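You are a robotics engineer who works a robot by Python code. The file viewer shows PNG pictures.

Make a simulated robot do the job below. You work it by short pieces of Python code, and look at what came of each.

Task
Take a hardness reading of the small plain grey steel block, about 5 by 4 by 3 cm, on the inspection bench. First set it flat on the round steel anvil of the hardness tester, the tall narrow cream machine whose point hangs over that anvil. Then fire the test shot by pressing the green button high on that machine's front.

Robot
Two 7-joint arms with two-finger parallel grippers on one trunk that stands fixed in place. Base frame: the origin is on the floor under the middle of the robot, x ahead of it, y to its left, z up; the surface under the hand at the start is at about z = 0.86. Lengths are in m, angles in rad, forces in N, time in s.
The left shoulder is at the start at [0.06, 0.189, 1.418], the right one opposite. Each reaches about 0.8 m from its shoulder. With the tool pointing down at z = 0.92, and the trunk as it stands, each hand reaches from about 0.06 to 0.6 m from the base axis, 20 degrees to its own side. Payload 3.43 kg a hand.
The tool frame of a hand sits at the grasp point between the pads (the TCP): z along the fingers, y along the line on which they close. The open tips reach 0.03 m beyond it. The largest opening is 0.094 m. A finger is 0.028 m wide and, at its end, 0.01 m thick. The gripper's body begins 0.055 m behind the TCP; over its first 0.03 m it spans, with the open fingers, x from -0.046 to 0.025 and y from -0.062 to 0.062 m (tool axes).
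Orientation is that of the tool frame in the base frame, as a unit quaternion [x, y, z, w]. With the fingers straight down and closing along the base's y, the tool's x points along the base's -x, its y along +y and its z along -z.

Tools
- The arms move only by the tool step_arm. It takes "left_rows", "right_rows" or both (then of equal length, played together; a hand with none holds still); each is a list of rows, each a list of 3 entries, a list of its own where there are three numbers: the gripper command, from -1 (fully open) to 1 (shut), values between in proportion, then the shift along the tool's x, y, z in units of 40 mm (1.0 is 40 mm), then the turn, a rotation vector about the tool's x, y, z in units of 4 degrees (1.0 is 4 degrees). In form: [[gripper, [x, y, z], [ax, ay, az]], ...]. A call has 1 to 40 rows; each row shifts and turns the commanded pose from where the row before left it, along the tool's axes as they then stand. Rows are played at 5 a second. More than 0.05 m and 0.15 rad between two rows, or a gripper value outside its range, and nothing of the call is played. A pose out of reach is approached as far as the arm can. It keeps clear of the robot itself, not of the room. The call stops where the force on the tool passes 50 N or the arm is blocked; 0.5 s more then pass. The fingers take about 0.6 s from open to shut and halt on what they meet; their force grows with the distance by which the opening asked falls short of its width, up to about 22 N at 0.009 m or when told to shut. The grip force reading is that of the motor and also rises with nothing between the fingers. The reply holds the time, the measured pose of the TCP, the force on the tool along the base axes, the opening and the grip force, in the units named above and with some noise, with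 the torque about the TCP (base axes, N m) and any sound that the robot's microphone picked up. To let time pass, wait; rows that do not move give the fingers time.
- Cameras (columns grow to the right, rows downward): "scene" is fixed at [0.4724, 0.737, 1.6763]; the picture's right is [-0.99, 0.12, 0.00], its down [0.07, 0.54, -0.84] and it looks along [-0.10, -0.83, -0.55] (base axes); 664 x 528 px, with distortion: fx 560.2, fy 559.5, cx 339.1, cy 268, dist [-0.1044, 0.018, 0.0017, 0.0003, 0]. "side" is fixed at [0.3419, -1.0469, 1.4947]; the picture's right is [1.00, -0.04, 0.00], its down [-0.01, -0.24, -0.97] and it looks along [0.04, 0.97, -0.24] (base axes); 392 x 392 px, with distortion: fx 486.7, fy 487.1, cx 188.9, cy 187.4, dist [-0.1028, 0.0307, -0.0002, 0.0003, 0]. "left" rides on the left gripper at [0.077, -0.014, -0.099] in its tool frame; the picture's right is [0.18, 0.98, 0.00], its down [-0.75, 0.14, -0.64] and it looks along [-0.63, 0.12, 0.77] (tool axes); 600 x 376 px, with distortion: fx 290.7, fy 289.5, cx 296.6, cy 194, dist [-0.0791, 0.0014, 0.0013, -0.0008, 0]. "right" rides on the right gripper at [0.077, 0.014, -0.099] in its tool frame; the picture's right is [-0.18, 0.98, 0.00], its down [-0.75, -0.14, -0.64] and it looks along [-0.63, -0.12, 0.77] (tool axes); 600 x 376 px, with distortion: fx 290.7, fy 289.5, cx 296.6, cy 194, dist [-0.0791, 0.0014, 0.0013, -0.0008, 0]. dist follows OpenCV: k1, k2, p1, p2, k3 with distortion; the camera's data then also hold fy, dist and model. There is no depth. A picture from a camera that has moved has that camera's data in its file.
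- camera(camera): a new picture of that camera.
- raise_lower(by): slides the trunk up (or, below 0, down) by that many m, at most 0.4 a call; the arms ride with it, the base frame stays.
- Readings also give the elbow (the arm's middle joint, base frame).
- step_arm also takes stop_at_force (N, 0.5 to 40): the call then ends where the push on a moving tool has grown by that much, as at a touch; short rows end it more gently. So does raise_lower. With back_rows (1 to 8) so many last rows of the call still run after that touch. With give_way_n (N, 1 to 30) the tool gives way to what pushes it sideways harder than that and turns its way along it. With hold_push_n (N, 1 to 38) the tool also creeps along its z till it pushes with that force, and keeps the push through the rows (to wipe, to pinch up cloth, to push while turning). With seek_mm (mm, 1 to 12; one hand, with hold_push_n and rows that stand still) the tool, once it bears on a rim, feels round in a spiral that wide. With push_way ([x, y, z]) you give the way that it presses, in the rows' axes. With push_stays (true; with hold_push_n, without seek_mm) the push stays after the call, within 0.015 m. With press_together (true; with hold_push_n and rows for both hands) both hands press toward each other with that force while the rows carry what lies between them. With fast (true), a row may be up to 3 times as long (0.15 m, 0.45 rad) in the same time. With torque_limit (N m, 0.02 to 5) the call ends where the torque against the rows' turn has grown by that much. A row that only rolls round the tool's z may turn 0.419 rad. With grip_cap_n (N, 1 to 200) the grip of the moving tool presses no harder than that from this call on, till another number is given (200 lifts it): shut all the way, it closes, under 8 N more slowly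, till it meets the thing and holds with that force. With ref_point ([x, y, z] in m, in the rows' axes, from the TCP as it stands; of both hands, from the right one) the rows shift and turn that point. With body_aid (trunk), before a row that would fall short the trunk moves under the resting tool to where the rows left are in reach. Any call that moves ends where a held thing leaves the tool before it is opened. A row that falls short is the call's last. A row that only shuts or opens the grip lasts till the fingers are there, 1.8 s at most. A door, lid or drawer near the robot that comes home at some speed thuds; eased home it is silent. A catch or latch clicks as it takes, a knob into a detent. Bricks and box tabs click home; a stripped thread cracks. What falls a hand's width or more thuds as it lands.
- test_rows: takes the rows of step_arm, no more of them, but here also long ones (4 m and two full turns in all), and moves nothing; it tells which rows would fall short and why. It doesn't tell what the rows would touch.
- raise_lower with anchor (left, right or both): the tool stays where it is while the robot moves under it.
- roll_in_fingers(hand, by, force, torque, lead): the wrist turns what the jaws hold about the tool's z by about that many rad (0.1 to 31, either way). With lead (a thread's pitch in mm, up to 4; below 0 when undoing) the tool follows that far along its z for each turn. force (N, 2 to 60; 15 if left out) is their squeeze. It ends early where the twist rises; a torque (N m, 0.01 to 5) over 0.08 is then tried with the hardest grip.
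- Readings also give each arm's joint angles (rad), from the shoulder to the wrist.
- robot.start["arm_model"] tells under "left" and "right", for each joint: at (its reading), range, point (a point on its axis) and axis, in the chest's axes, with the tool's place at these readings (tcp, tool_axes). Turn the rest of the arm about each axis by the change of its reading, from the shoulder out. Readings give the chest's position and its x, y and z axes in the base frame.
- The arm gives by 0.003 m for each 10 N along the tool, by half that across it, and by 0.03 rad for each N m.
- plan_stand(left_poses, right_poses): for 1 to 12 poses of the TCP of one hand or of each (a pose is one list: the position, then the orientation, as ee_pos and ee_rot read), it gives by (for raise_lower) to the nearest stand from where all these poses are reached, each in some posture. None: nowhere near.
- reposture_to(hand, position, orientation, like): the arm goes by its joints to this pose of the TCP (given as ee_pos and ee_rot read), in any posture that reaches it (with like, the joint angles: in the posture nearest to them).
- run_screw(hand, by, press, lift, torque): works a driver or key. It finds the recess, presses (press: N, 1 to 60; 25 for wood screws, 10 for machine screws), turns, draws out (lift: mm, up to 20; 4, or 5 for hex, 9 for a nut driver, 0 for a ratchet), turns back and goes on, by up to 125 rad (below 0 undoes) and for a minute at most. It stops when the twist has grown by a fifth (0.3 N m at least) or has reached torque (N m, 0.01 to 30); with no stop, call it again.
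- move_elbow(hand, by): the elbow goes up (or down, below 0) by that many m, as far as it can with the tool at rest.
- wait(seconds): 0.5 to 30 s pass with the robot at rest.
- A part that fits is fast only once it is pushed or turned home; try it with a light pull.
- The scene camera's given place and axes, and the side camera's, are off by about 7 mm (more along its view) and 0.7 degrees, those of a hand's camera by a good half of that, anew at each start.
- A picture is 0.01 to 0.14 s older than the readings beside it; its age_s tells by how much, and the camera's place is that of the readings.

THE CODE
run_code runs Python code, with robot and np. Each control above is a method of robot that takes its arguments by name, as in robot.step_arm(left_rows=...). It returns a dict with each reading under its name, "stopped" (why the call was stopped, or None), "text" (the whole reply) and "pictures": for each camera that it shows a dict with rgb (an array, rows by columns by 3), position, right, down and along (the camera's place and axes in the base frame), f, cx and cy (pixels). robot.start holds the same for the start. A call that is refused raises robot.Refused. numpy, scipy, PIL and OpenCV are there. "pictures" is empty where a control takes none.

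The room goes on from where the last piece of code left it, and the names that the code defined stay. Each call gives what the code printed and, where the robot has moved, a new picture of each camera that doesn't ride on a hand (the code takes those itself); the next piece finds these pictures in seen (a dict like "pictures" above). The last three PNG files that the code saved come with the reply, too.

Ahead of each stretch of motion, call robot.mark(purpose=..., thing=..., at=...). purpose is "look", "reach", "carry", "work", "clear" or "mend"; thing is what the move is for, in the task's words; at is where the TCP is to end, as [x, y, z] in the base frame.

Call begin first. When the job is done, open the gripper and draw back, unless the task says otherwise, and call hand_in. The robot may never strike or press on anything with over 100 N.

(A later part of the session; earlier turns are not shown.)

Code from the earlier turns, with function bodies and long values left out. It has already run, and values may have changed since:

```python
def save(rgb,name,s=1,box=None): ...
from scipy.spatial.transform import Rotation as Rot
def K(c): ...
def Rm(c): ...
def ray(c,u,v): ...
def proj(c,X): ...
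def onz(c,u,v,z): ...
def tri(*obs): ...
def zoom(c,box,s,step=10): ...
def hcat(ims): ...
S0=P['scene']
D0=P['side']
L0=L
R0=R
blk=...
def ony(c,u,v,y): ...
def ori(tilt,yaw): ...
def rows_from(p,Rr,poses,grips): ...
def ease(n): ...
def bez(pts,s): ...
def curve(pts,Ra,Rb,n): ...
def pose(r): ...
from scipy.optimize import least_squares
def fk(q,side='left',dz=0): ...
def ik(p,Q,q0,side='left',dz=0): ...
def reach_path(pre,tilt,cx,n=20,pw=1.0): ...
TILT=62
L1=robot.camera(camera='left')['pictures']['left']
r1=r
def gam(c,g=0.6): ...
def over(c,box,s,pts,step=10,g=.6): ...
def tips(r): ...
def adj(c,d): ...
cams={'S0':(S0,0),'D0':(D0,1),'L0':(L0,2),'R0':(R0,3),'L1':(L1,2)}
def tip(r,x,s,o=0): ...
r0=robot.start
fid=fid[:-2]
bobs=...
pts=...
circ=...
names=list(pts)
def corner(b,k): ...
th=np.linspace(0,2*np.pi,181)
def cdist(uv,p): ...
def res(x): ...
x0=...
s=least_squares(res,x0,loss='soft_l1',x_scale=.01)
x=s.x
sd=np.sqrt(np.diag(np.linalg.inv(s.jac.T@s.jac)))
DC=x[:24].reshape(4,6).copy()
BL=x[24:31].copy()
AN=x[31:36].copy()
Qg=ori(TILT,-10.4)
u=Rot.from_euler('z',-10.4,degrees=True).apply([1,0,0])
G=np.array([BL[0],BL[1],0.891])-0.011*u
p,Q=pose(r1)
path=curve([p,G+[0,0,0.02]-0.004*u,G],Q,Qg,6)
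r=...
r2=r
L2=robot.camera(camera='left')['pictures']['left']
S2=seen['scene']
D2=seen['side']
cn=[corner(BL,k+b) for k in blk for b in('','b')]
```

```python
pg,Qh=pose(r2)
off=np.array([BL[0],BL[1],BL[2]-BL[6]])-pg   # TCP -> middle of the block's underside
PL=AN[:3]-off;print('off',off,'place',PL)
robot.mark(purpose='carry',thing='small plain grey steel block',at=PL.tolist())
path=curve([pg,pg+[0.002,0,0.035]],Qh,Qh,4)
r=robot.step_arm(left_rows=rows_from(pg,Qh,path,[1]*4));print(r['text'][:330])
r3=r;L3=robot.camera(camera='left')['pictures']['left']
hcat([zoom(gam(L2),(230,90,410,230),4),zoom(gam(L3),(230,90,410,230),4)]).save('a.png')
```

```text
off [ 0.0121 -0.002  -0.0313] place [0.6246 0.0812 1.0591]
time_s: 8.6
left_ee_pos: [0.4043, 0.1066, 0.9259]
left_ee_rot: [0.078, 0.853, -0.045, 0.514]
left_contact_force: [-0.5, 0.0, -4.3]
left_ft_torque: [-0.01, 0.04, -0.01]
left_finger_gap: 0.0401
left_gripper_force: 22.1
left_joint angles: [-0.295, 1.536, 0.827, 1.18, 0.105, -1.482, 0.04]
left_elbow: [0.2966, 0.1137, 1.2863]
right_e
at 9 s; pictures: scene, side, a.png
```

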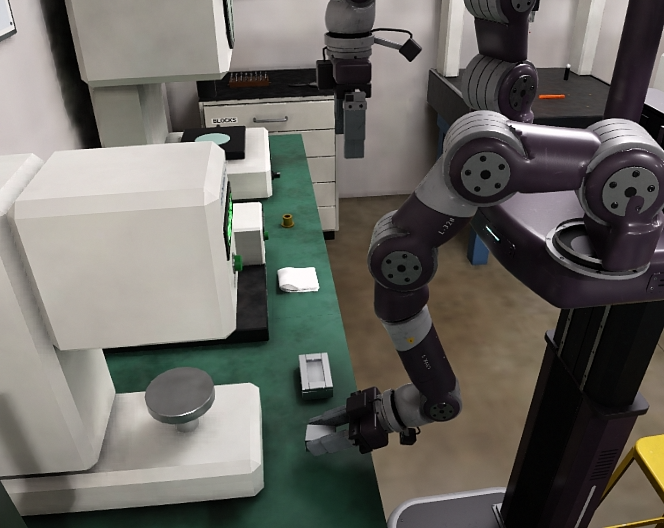

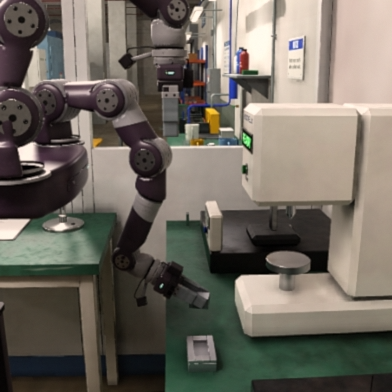

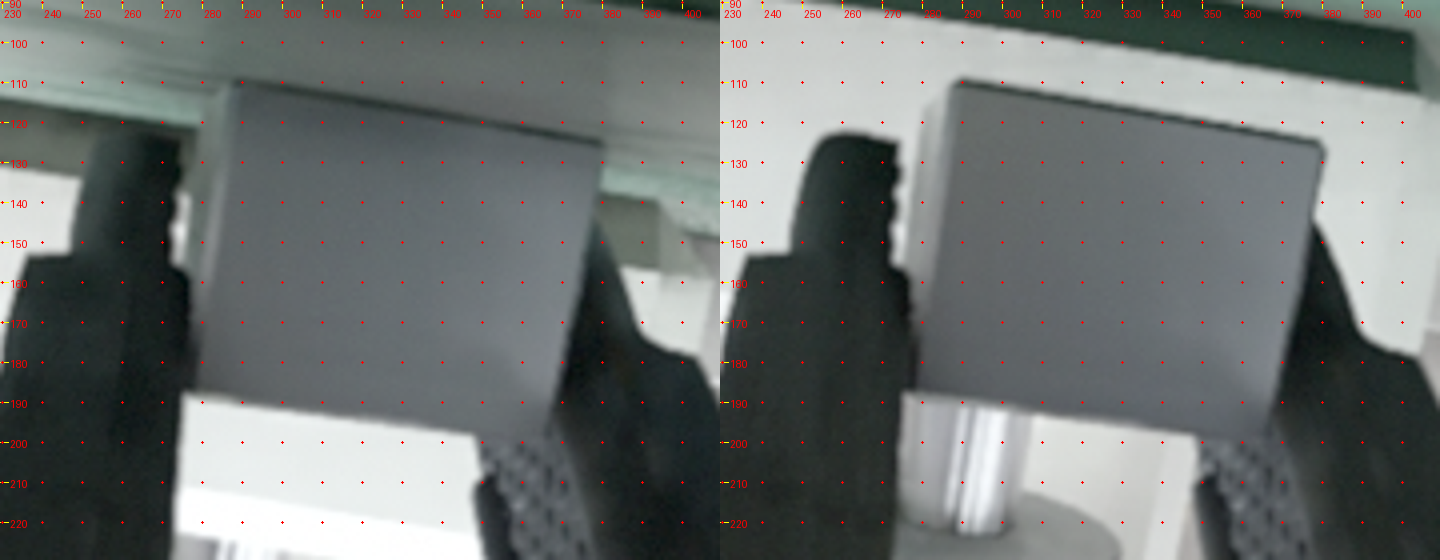

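```python
p,Q=pose(r3)
hov=PL+[0,0,0.010]
path=curve([p,[0.41,0.106,1.085],[0.44,0.103,1.085],hov],Q,Qh,16)
for a,_ in path:print(a)
assert all(a[2]>PL[2]+0.009 for a,_ in path if a[0]>0.525)
rows=rows_from(p,Q,path,[1]*16)
t=robot.test_rows(left_rows=rows)['text'];print(t);assert 'every row' in t
r=robot.step_arm(left_rows=rows);print(r['text'][:330])
r4=r;L4=robot.camera(camera='left')['pictures']['left']
S4=robot.camera(camera='scene')['pictures']['scene'];D4=robot.camera(camera='side')['pictures']['side']
ring=[AN[:3]+AN[3]*np.array([np.cos(a),np.sin(a),0]) for a in th[::15]]+[AN[:3]]
cn4=[c-pg+pose(r4)[0] for c in cn]
over(adj(L4,DC[2]),(150,20,480,280),4,ring+cn4,20).save('a.png')
hcat([over(adj(S4,DC[0]),(130,330,260,430),6,ring+cn4),over(adj(D4,DC[1]),(230,190,320,280),8,ring+cn4)]).save('b.png')
```

```text
[0.4044 0.1066 0.9296]
[0.4049 0.1065 0.9401]
[0.4059 0.1064 0.9564]
[0.4077 0.1062 0.9774]
[0.4114 0.1058 1.0021]
[0.4191 0.105  1.0289]
[0.4351 0.1032 1.0538]
[0.4613 0.1003 1.0692]
[0.4913 0.0968 1.0748]
[0.521  0.0934 1.0758]
[0.5487 0.0902 1.0748]
[0.5735 0.0873 1.0733]
[0.5944 0.0848 1.0716]
[0.6105 0.0829 1.0703]
[0.6209 0.0817 1.0694]
[0.6246 0.0812 1.0691]
every row is in reach
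time_s: 12.2
left_ee_pos: [0.6249, 0.0833, 1.0699]
left_ee_rot: [0.078, 0.853, -0.044, 0.514]
left_contact_force: [0.3, 0.5, -3.8]
left_ft_torque: [0.05, 0.04, 0.0]
left_finger_gap: 0.0401
left_gripper_force: 22.2
left_joint angles: [-0.192, 1.169, 0.545, 1.208, 0.017, -0.866, -0.01]
left_elbow: [0.3539, 0.1323, 1.4216]
right_ee
at 12 s; pictures: scene, side, a.png, b.png
```

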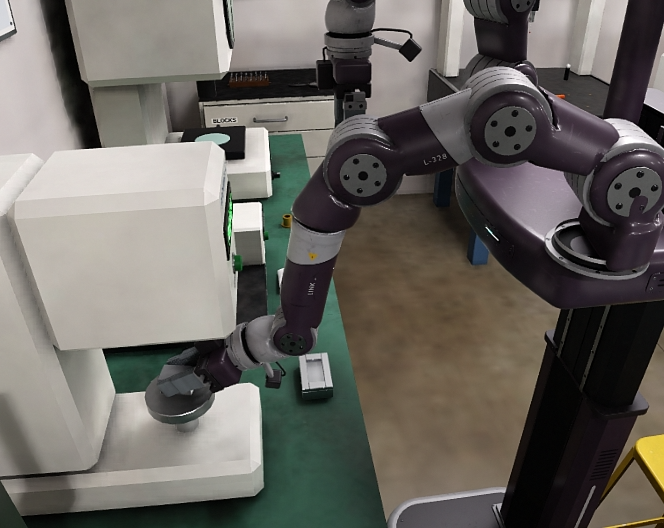

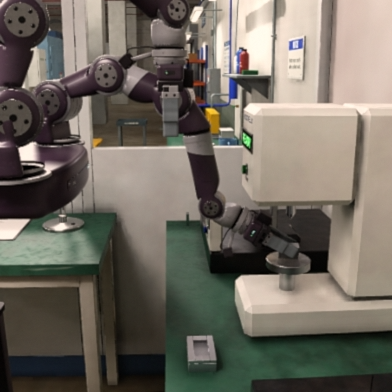

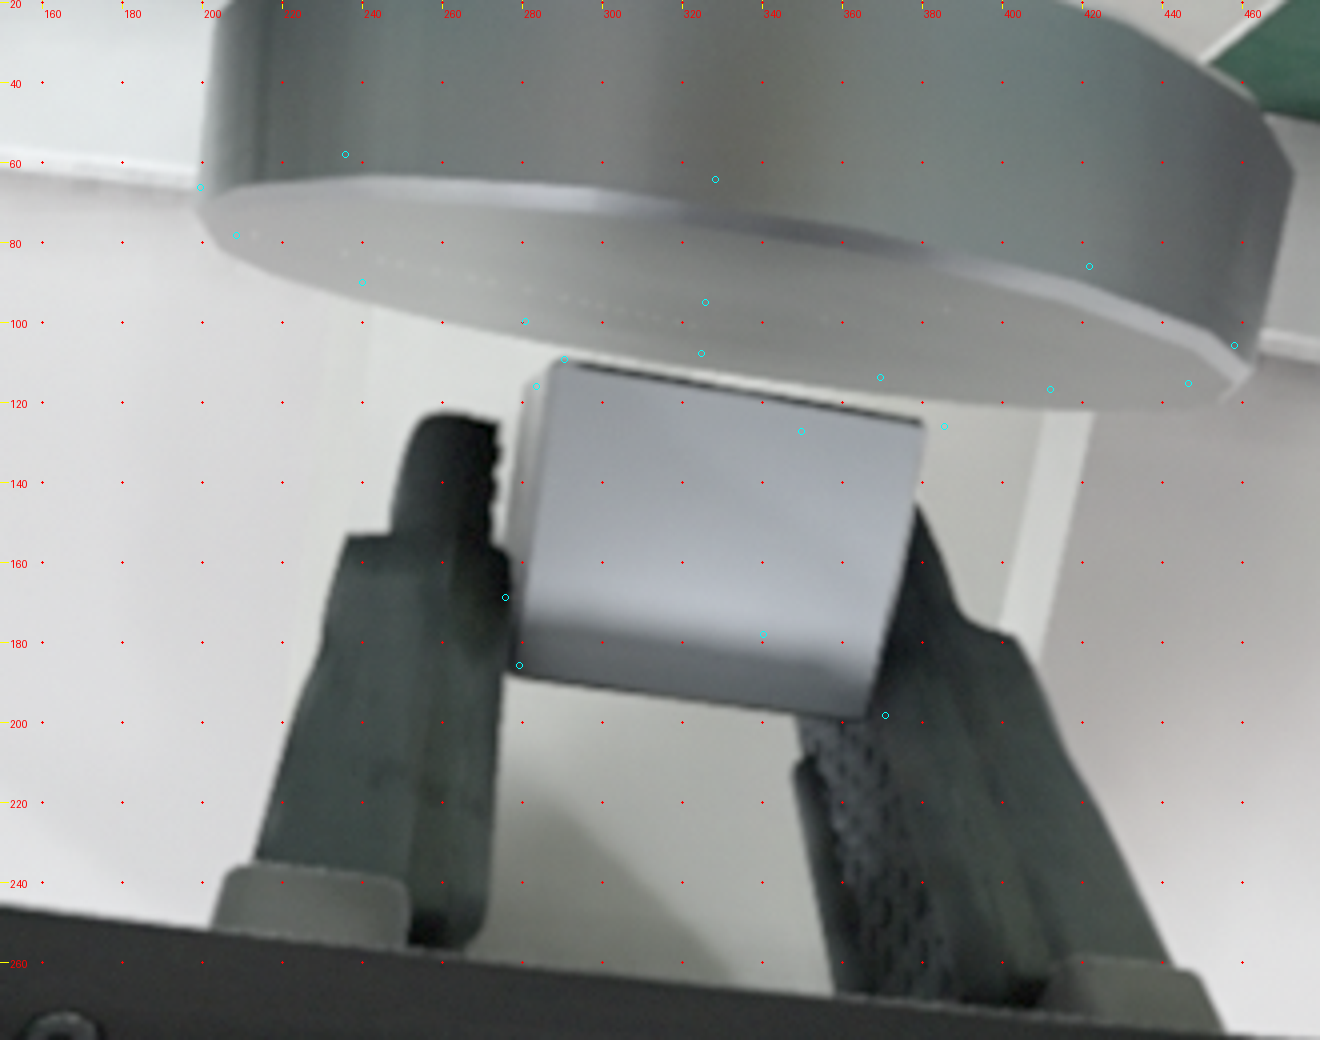

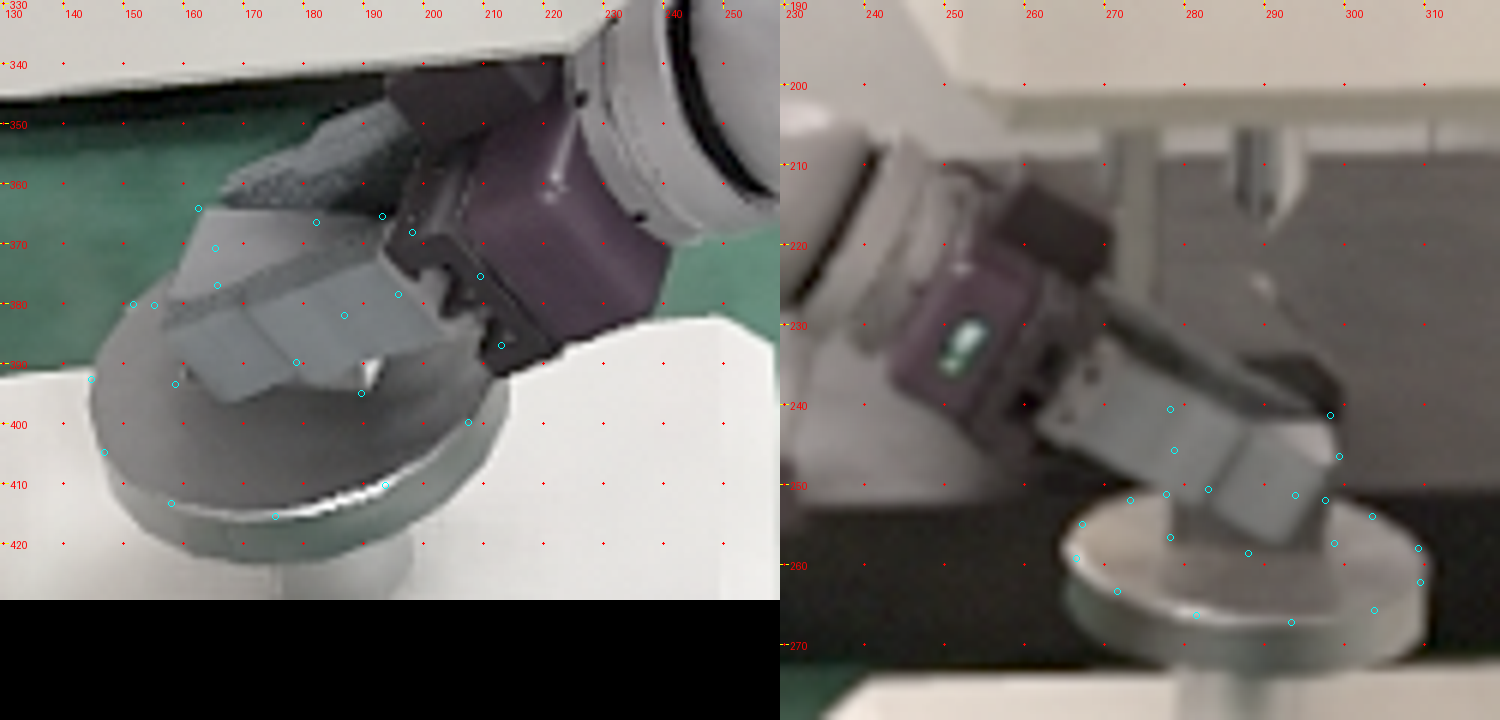

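```python
p,Q=pose(r4)
dz=np.cumsum([.003,.0025,.0015,.001,.001,.001,.001,.001,.001,.001])
path=[(p+np.array([.001,-.001,0])*min(1,(i+1)/2)-[0,0,d],Q) for i,d in enumerate(dz)]
r=robot.step_arm(left_rows=rows_from(p,Q,path,[1]*len(path)),stop_at_force=3.5);print(r['stopped'],r['text'][:520])
r5=r;L5=robot.camera(camera='left')['pictures']['left']
zoom(gam(L5),(150,20,480,280),4,20).save('a.png')
```

```text
stopped in row 7 (left hand): the force on the tool changed by as much as was asked; the commanded pose now lies on the row's line, as far along as the tool got time_s: 14.1
left_ee_pos: [0.6258, 0.0796, 1.0627]
left_ee_rot: [0.079, 0.853, -0.044, 0.514]
left_contact_force: [0.1, -0.5, -2.7]
left_ft_torque: [0.04, 0.01, -0.03]
left_finger_gap: 0.0401
left_gripper_force: 22.0
left_joint angles: [-0.195, 1.199, 0.538, 1.18, 0.021, -0.862, -0.012]
left_elbow: [0.3574, 0.1304, 1.4137]
right_ee_pos: [0.3443, -0.0685, 1.3968]
right_ee_rot: [-0.001, 1.0, 0.0, 0.0]
right_contact_force: [0.8, 0.5, 0.4]
right_ft_torque: [0.04, -0.01, 0.0]
right_finger_gap: 0.094
right_gripper_force:
at 14 s; pictures: scene, side, a.png
```

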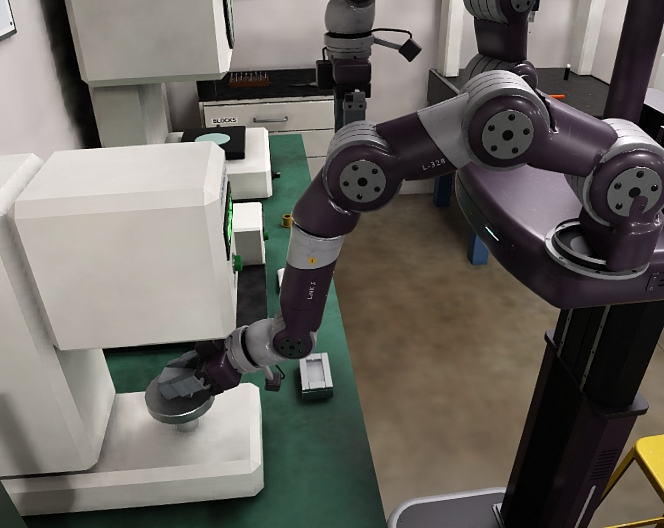

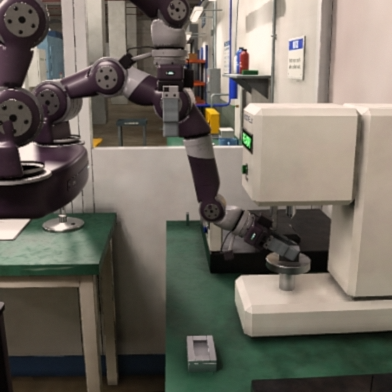

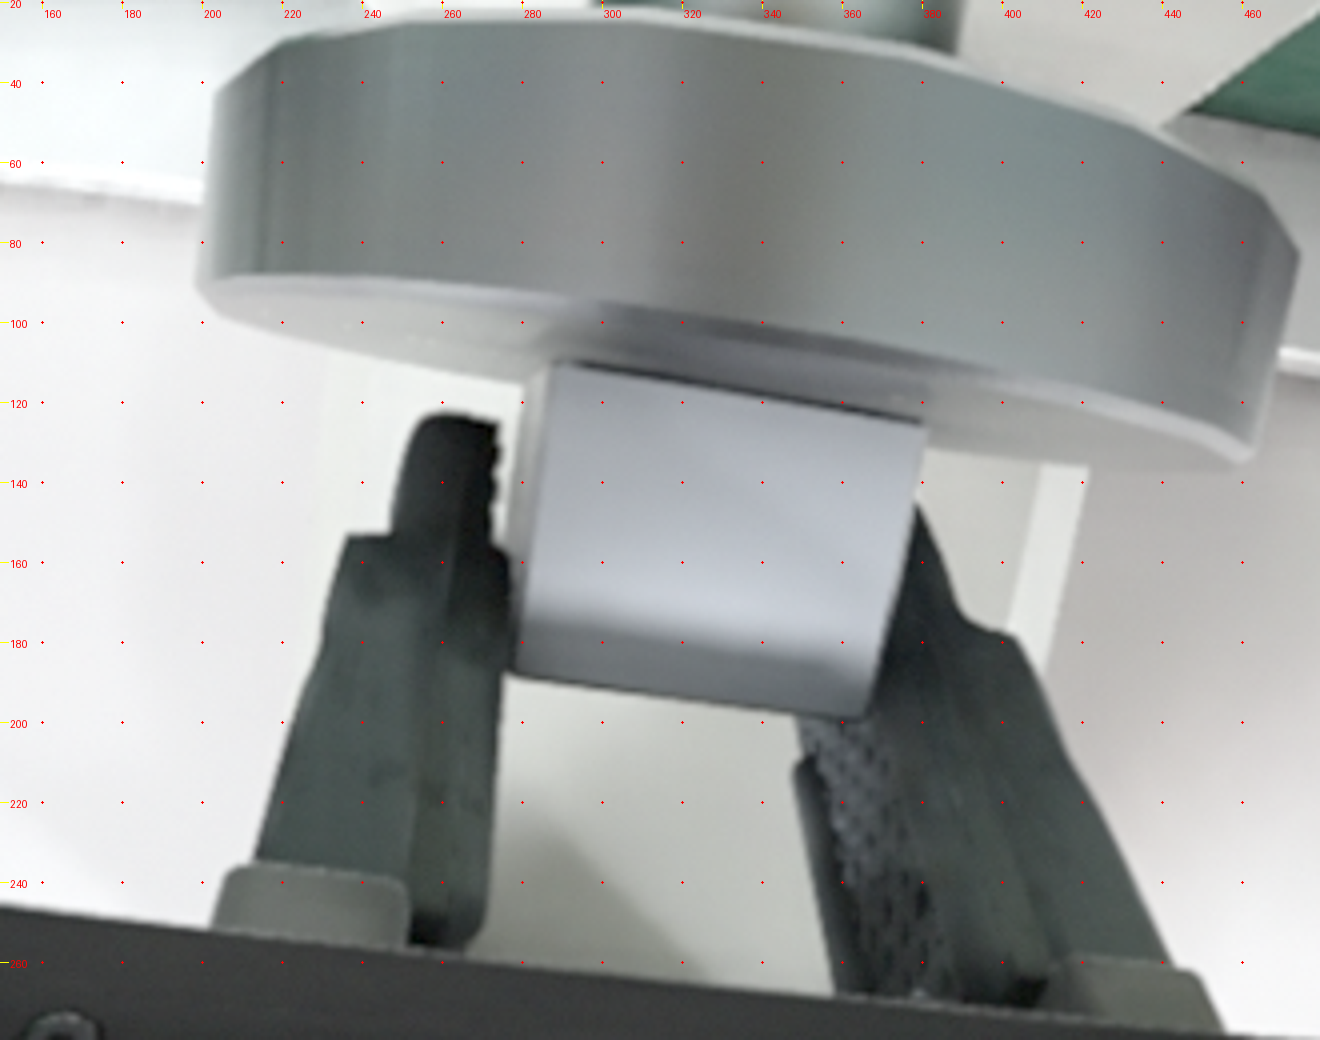

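```python
p,Q=pose(r5)
Qb=ori(82,-6)
BTN=np.array([0.515,0.079,1.260])
ub=Rot.from_euler('z',-6,degrees=True).apply([1,0,0])
touch=BTN+[0,0,0.005]-Qb.apply([-.014,0,.03])
preb=touch-[0.03,0,0]
ctrl=[p,p-0.17*u+[0,0,.005],[0.435,0.11,1.08],[0.435,0.085,1.2],preb]
n=18
base=curve(ctrl,Q,Q,n);w=(Q.inv()*Qb).as_rotvec();path=[];gr=[]
for (a,_),e in zip(base,ease(n)):
    b=np.clip((e-.25)/.75,0,1);path.append((a,Q*Rot.from_rotvec(w*b)));gr.append(-.5+1.5*np.clip((e-.35)/.5,0,1))
    print(a,round(gr[-1],2),a+path[-1][1].apply([-.014,0,.03]),a+path[-1][1].apply([-.046,0,-.055]))
rows=rows_from(p,Q,path,gr)
t=robot.test_rows(left_rows=rows_from(p,Q,path+[(touch+[.008,0,0],Qb)],gr+[1]))['text'];print(t);assert 'every row' in t
for a,Qa in path:
    for c in ([-.014,0,.03],[-.046,0,-.055],[-.046,0,-.09]):
        y=a+Qa.apply(c);assert y[0]<0.503 or y[2]<1.17,y
robot.mark(purpose='clear',thing='small plain grey steel block',at=preb.tolist())
r=robot.step_arm(left_rows=[[-.5,[0,0,0],[0,0,0]]]+rows);print(r['stopped'],r['text'][:330],preb)
r6=r;L6=robot.camera(camera='left')['pictures']['left']
S6=robot.camera(camera='scene')['pictures']['scene'];D6=robot.camera(camera='side')['pictures']['side']
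over(adj(L6,DC[2]),(150,0,480,280),4,[BTN]+tips(r6),20).save('a.png')
hcat([over(adj(S6,DC[0]),(210,210,330,320),6,[BTN]+tips(r6)),over(adj(D6,DC[1]),(180,120,270,210),8,[BTN]+tips(r6))]).save('b.png')
hcat([over(adj(S6,DC[0]),(130,330,260,430),6,ring),over(adj(D6,DC[1]),(240,200,320,280),8,ring)]).save('c.png')
```

```text
[0.6229 0.0801 1.0628] -0.5 [0.6554 0.0742 1.0611] [0.5961 0.0846 1.1292]
[0.6146 0.0817 1.0631] -0.5 [0.6471 0.0757 1.0614] [0.5878 0.0861 1.1294]
[0.6015 0.084  1.0635] -0.5 [0.634  0.0781 1.0619] [0.5748 0.0885 1.1299]
[0.5844 0.087  1.0644] -0.5 [0.617  0.0811 1.0627] [0.5577 0.0915 1.1308]
[0.564  0.0906 1.0658] -0.5 [0.5965 0.0846 1.0641] [0.5372 0.095  1.1321]
[0.5408 0.0943 1.0682] -0.5 [0.5734 0.0884 1.0667] [0.5138 0.0988 1.1345]
[0.5159 0.0979 1.0728] -0.5 [0.5485 0.0923 1.0724] [0.4866 0.1026 1.138 ]
[0.4905 0.1007 1.0813] -0.3 [0.5232 0.0953 1.0822] [0.4587 0.1055 1.1454]
[0.4679 0.1016 1.0969] -0.05 [0.5005 0.0965 1.0991] [0.4336 0.1065 1.1597]
[0.4526 0.0999 1.1197] 0.2 [0.4852 0.095  1.1232] [0.416  0.1049 1.1812]
[0.4452 0.0965 1.1454] 0.44 [0.4777 0.092  1.1501] [0.4063 0.1016 1.2054]
[0.4428 0.0928 1.1706] 0.67 [0.4751 0.0885 1.1764] [0.4017 0.0979 1.2292]
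[0.443  0.0893 1.1939] 0.88 [0.4752 0.0853 1.2008] [0.4001 0.0944 1.2511]
[0.4449 0.0865 1.2144] 1.0 [0.4768 0.0827 1.2222] [0.4003 0.0916 1.2703]
[0.4475 0.0844 1.2315] 1.0 [0.4793 0.0808 1.2401] [0.4016 0.0894 1.2863]
[0.4503 0.0831 1.2444] 1.0 [0.482  0.0796 1.2535] [0.4034 0.0881 1.2983]
[0.4526 0.0825 1.2525] 1.0 [0.4841 0.0791 1.262 ] [0.405  0.0875 1.3059]
[0.4535 0.0823 1.2553] 1.0 [0.485 0.079 1.265] [0.4057 0.0873 1.3085]
every row is in reach
None time_s: 18.4
left_ee_pos: [0.4527, 0.0845, 1.2546]
left_ee_rot: [0.041, 0.754, -0.036, 0.655]
left_contact_force: [-0.3, 0.6, -0.5]
left_ft_torque: [0.01, -0.02, 0.02]
left_finger_gap: 0.0
left_gripper_force: 17.4
left_joint angles: [-0.412, 0.452, 0.937, 1.969, 0.3, -1.637, 0.065]
left_elbow: [0.2723, 0.0984, 1.5529]
right_ee_p [0.4535 0.0823 1.2553]
at 18 s; pictures: scene, side, a.png, b.png, c.png
```

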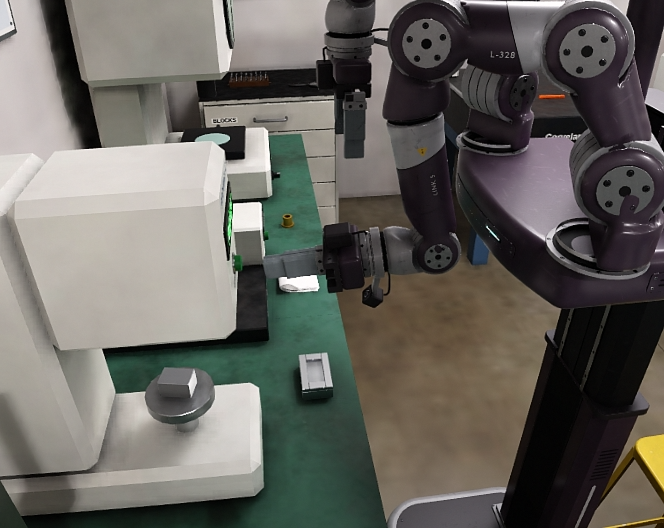

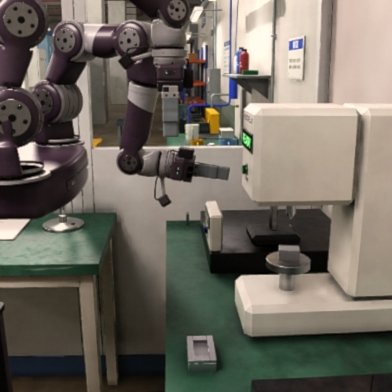

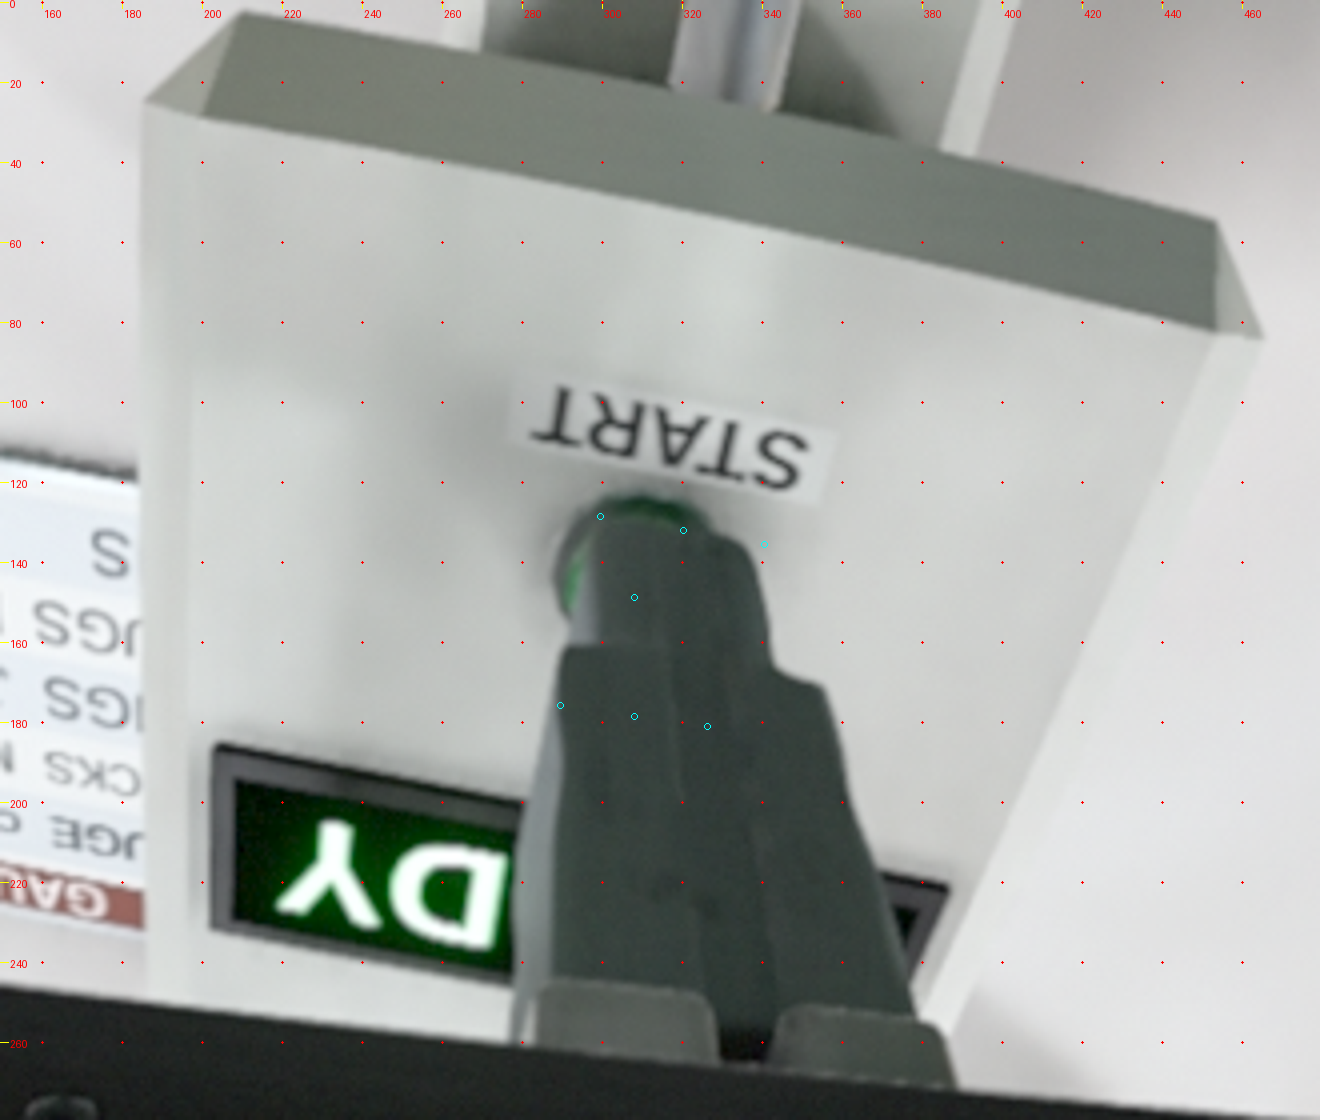

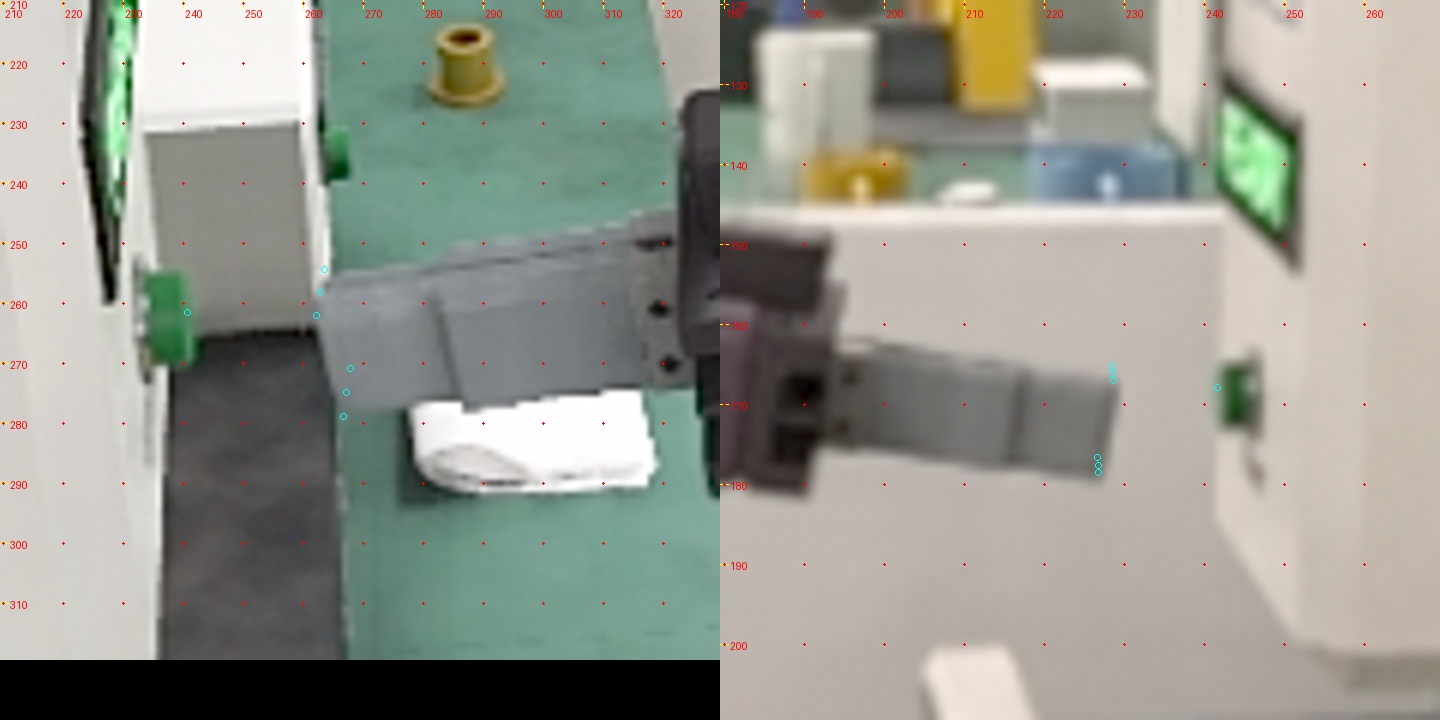

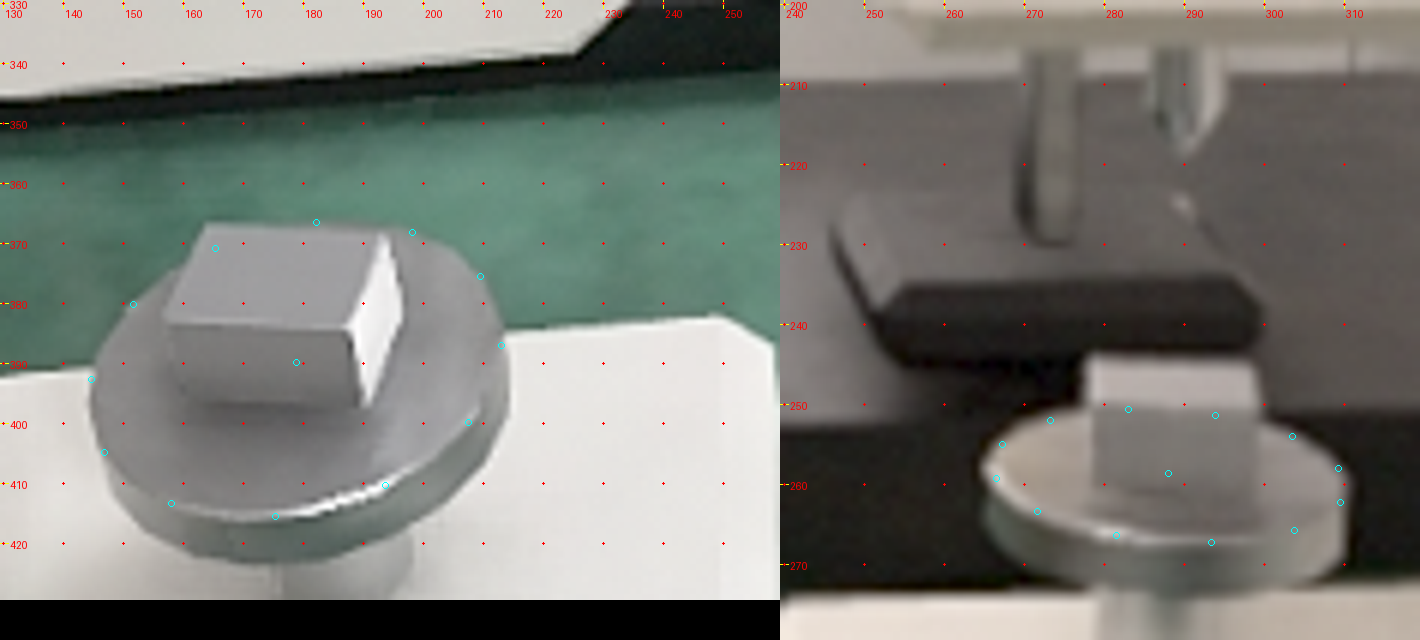

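```python
p,Q=pose(r6)
dx=np.cumsum([.005]*5+[.003]+[.0015]*10)
path=[(p+np.array([d,-.001*min(1,d/.02),0.001*min(1,d/.02)]),Q) for d in dx]
e=path[-1][0]
path+=[(e-[d,0,0],Q) for d in(.008,.02,.03)]
robot.mark(purpose='work',thing='green button',at=(touch+[.004,0,0]).tolist())
r=robot.step_arm(left_rows=rows_from(p,Q,path,[1]*len(path)),stop_at_force=9,back_rows=3);print(r['stopped'],r['text'])
r7=r;L7=robot.camera(camera='left')['pictures']['left'];R7=robot.camera(camera='right')['pictures']['right']
save(np.vstack([L7['rgb'][::-1,::-1],R7['rgb'][::-1,::-1]]),'a.png',1.6)
```

```text
None time_s: 22.8
left_ee_pos: [0.4589, 0.0819, 1.255]
left_ee_rot: [0.04, 0.754, -0.035, 0.655]
left_contact_force: [0.6, -0.9, 0.0]
left_ft_torque: [-0.01, -0.01, -0.03]
left_finger_gap: 0.0
left_gripper_force: 17.3
left_joint angles: [-0.407, 0.449, 0.934, 1.958, 0.297, -1.621, 0.059]
left_elbow: [0.2719, 0.0953, 1.5571]
right_ee_pos: [0.3438, -0.0687, 1.3969]
right_ee_rot: [-0.001, 1.0, 0.0, 0.0]
right_contact_force: [0.1, -0.2, -0.2]
right_ft_torque: [-0.01, 0.0, 0.0]
right_finger_gap: 0.094
right_gripper_force: 0.1
right_joint angles: [-0.407, 0.161, -0.11, 2.142, 0.0, 0.949, 0.407]
right_elbow: [0.1224, -0.1623, 1.7334]
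left joints allow a turn about the tool's z of: [2.967, -2.967]
a touch in row 14; it went on from row 17
trunk travel left (down, up): [-0.99, 0.0]
chest position: [0.0009, -0.0008, 1.4189]
chest axes: [[1.0, 0.0, -0.0009], [0.0, 1.0, 0.0002], [0.0009, -0.0002, 1.0]]
heard: click
at 23 s; pictures: scene, side, a.png
```

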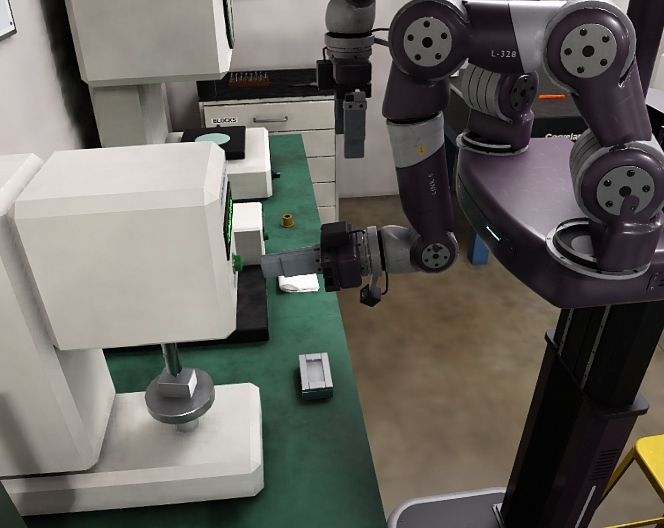

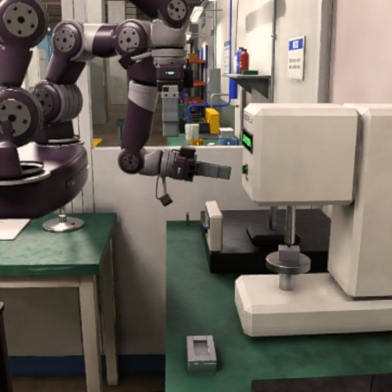

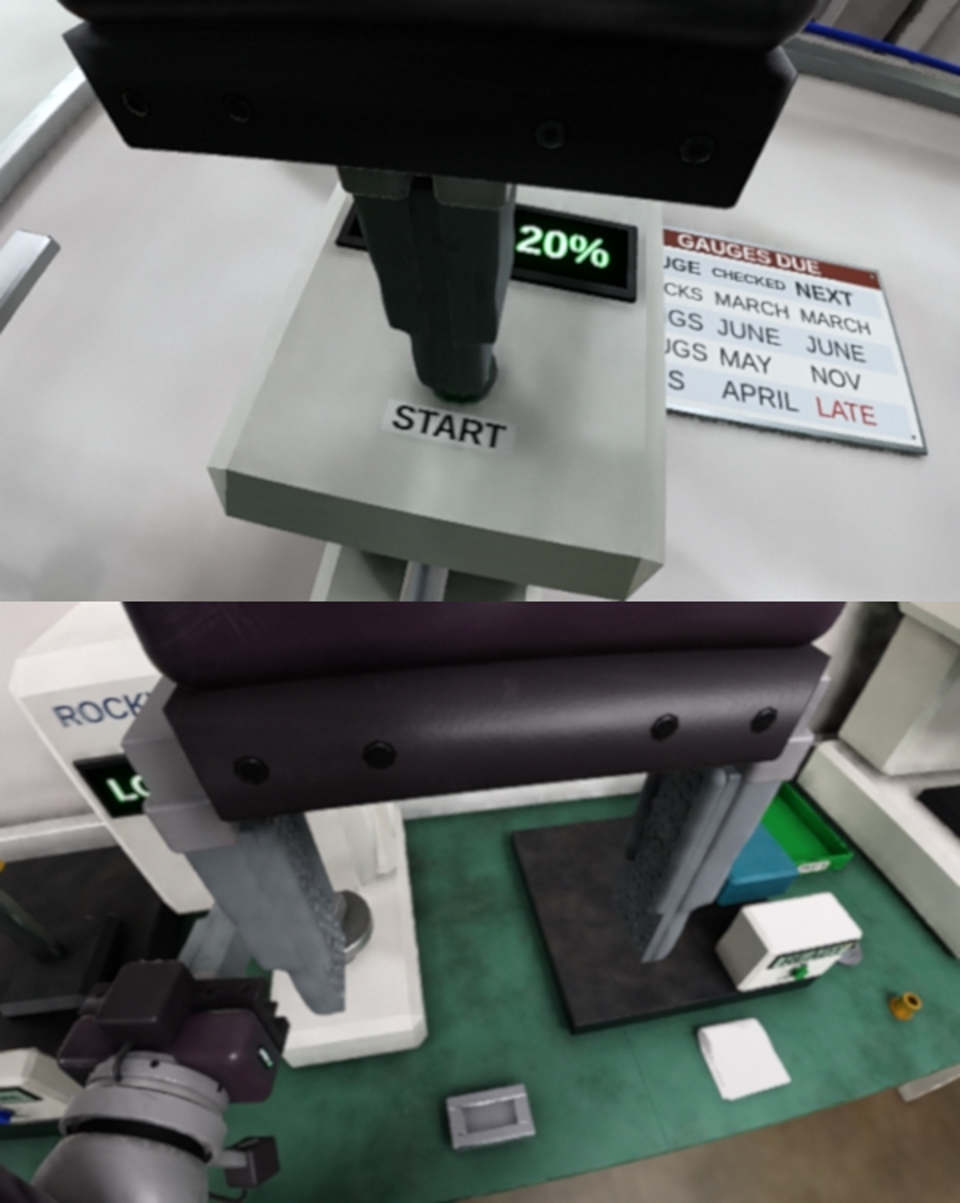

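```python
p,Q=pose(r7)
end=np.array([0.41,0.10,1.245]);Qe=ori(66,-9)
path=curve([p,end],Q,Qe,6)
rows=rows_from(p,Q,path,[.8,.3,-.3,-.8,-1,-1])
t=robot.test_rows(left_rows=rows)['text'];print(t);assert 'every row' in t
robot.mark(purpose='clear',thing='green button',at=end.tolist())
r=robot.step_arm(left_rows=rows);print(r['stopped'],r['text'][:250])
r=robot.wait(seconds=5);print(r['text'][-200:])
L8=robot.camera(camera='left')['pictures']['left'];R8=robot.camera(camera='right')['pictures']['right']
save(np.vstack([L8['rgb'][::-1,::-1],R8['rgb'][::-1,::-1]]),'a.png',1.6)
```

```text
every row is in reach
None time_s: 24.9
left_ee_pos: [0.4074, 0.101, 1.2445]
left_ee_rot: [0.066, 0.835, -0.045, 0.544]
left_contact_force: [-0.5, -0.2, -0.2]
left_ft_torque: [0.0, 0.0, 0.01]
left_finger_gap: 0.0938
left_gripper_force: 0.2
left_joint angles: [-0.346, 0.288, 0.
, 0.407]
right_elbow: [0.1224, -0.1623, 1.7334]
trunk travel left (down, up): [-0.99, 0.0]
chest position: [0.001, -0.0006, 1.4189]
chest axes: [[1.0, 0.0, -0.001], [0.0, 1.0, 0.0], [0.001, 0.0, 1.0]]
at 30 s; pictures: scene, side, a.png
```

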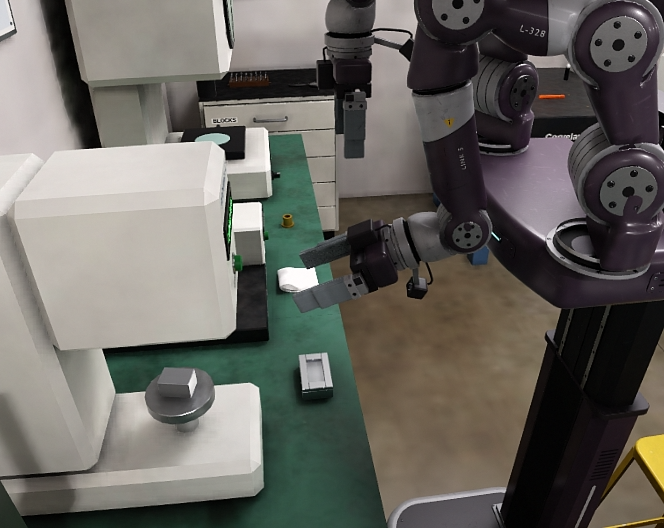

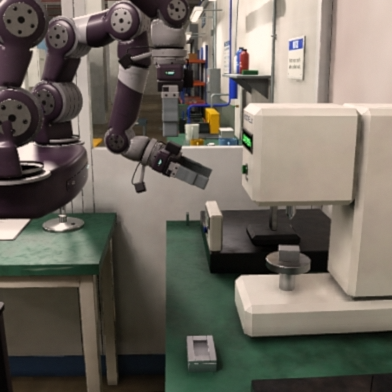

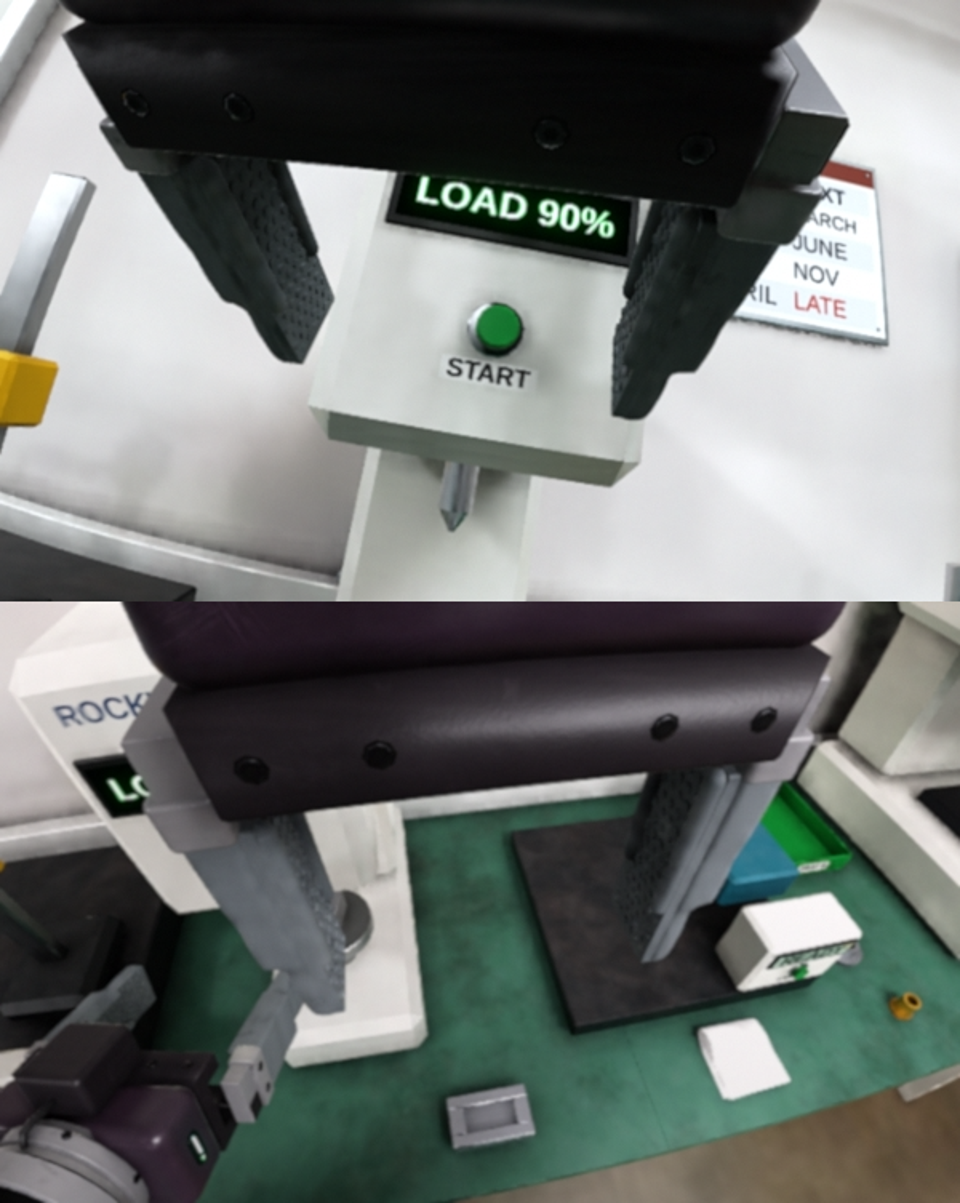

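```python
r=robot.wait(seconds=2);print(r['text'][-120:])
L9=robot.camera(camera='left')['pictures']['left'];S9=robot.camera(camera='scene')['pictures']['scene']
save(L9['rgb'][::-1,::-1],'a.png',2)
hcat([zoom(gam(S6),(130,330,260,430),5),zoom(gam(S9),(130,330,260,430),5)]).save('b.png')
```

```text
0.99, 0.0]
chest position: [0.001, -0.0006, 1.4189]
chest axes: [[1.0, 0.0, -0.001], [0.0, 1.0, 0.0], [0.001, 0.0, 1.0]]
at 32 s; pictures: scene, side, a.png, b.png
```

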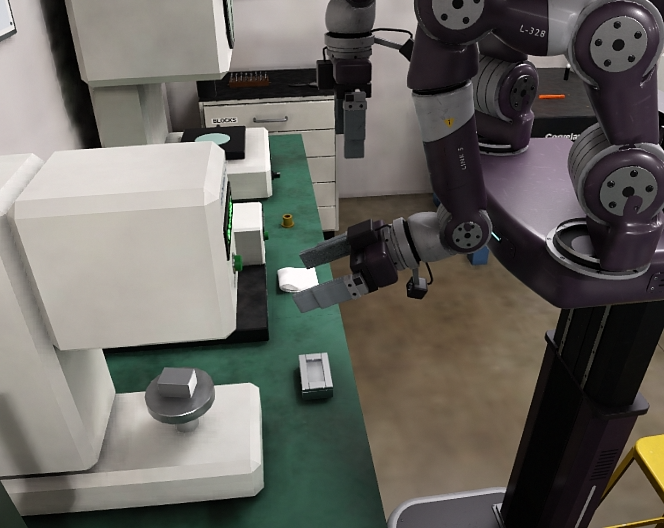

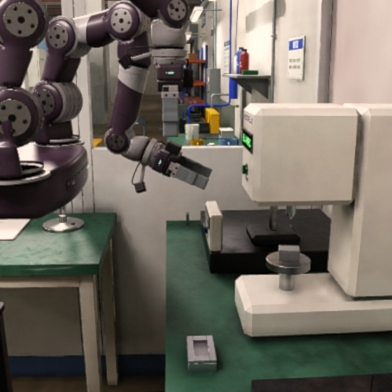

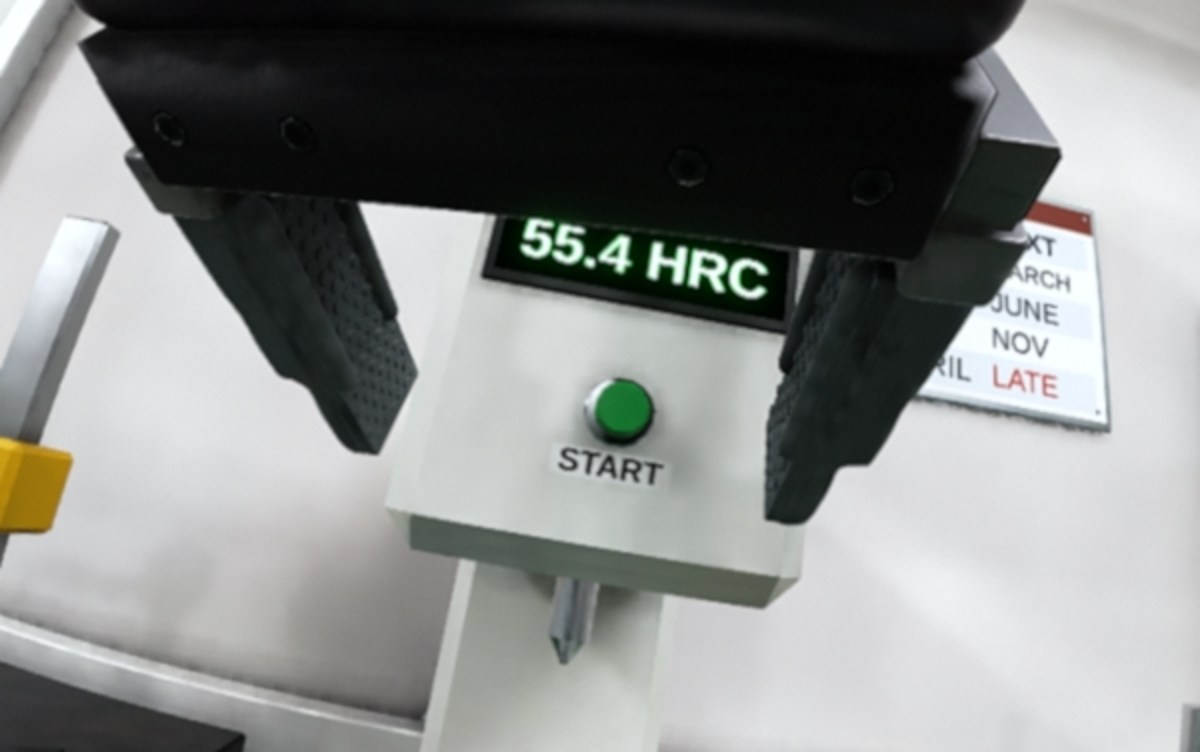

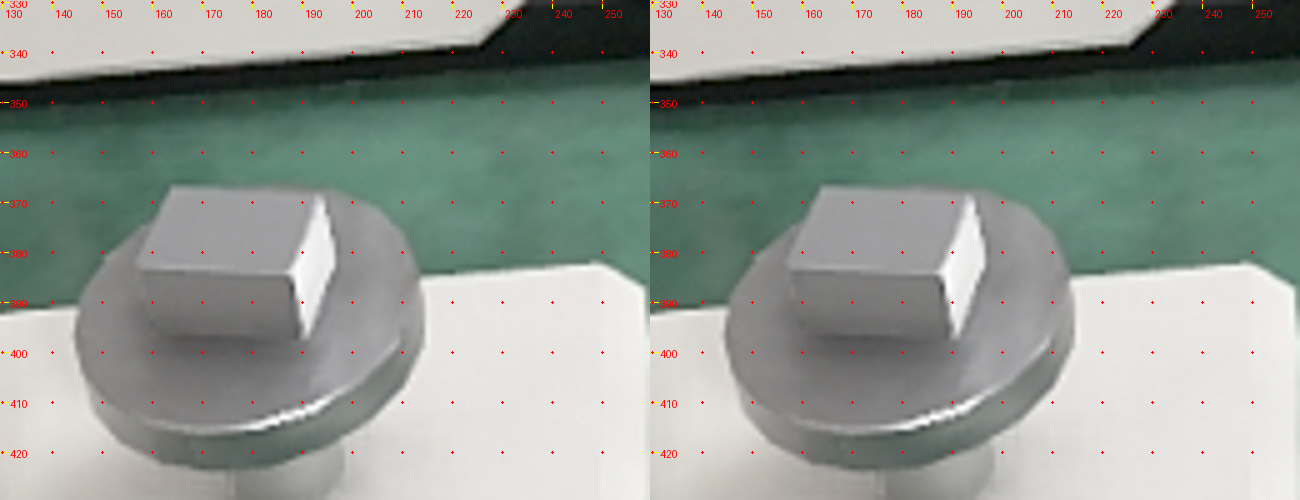

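Request:
hand_in()

```text
Handed in.
```

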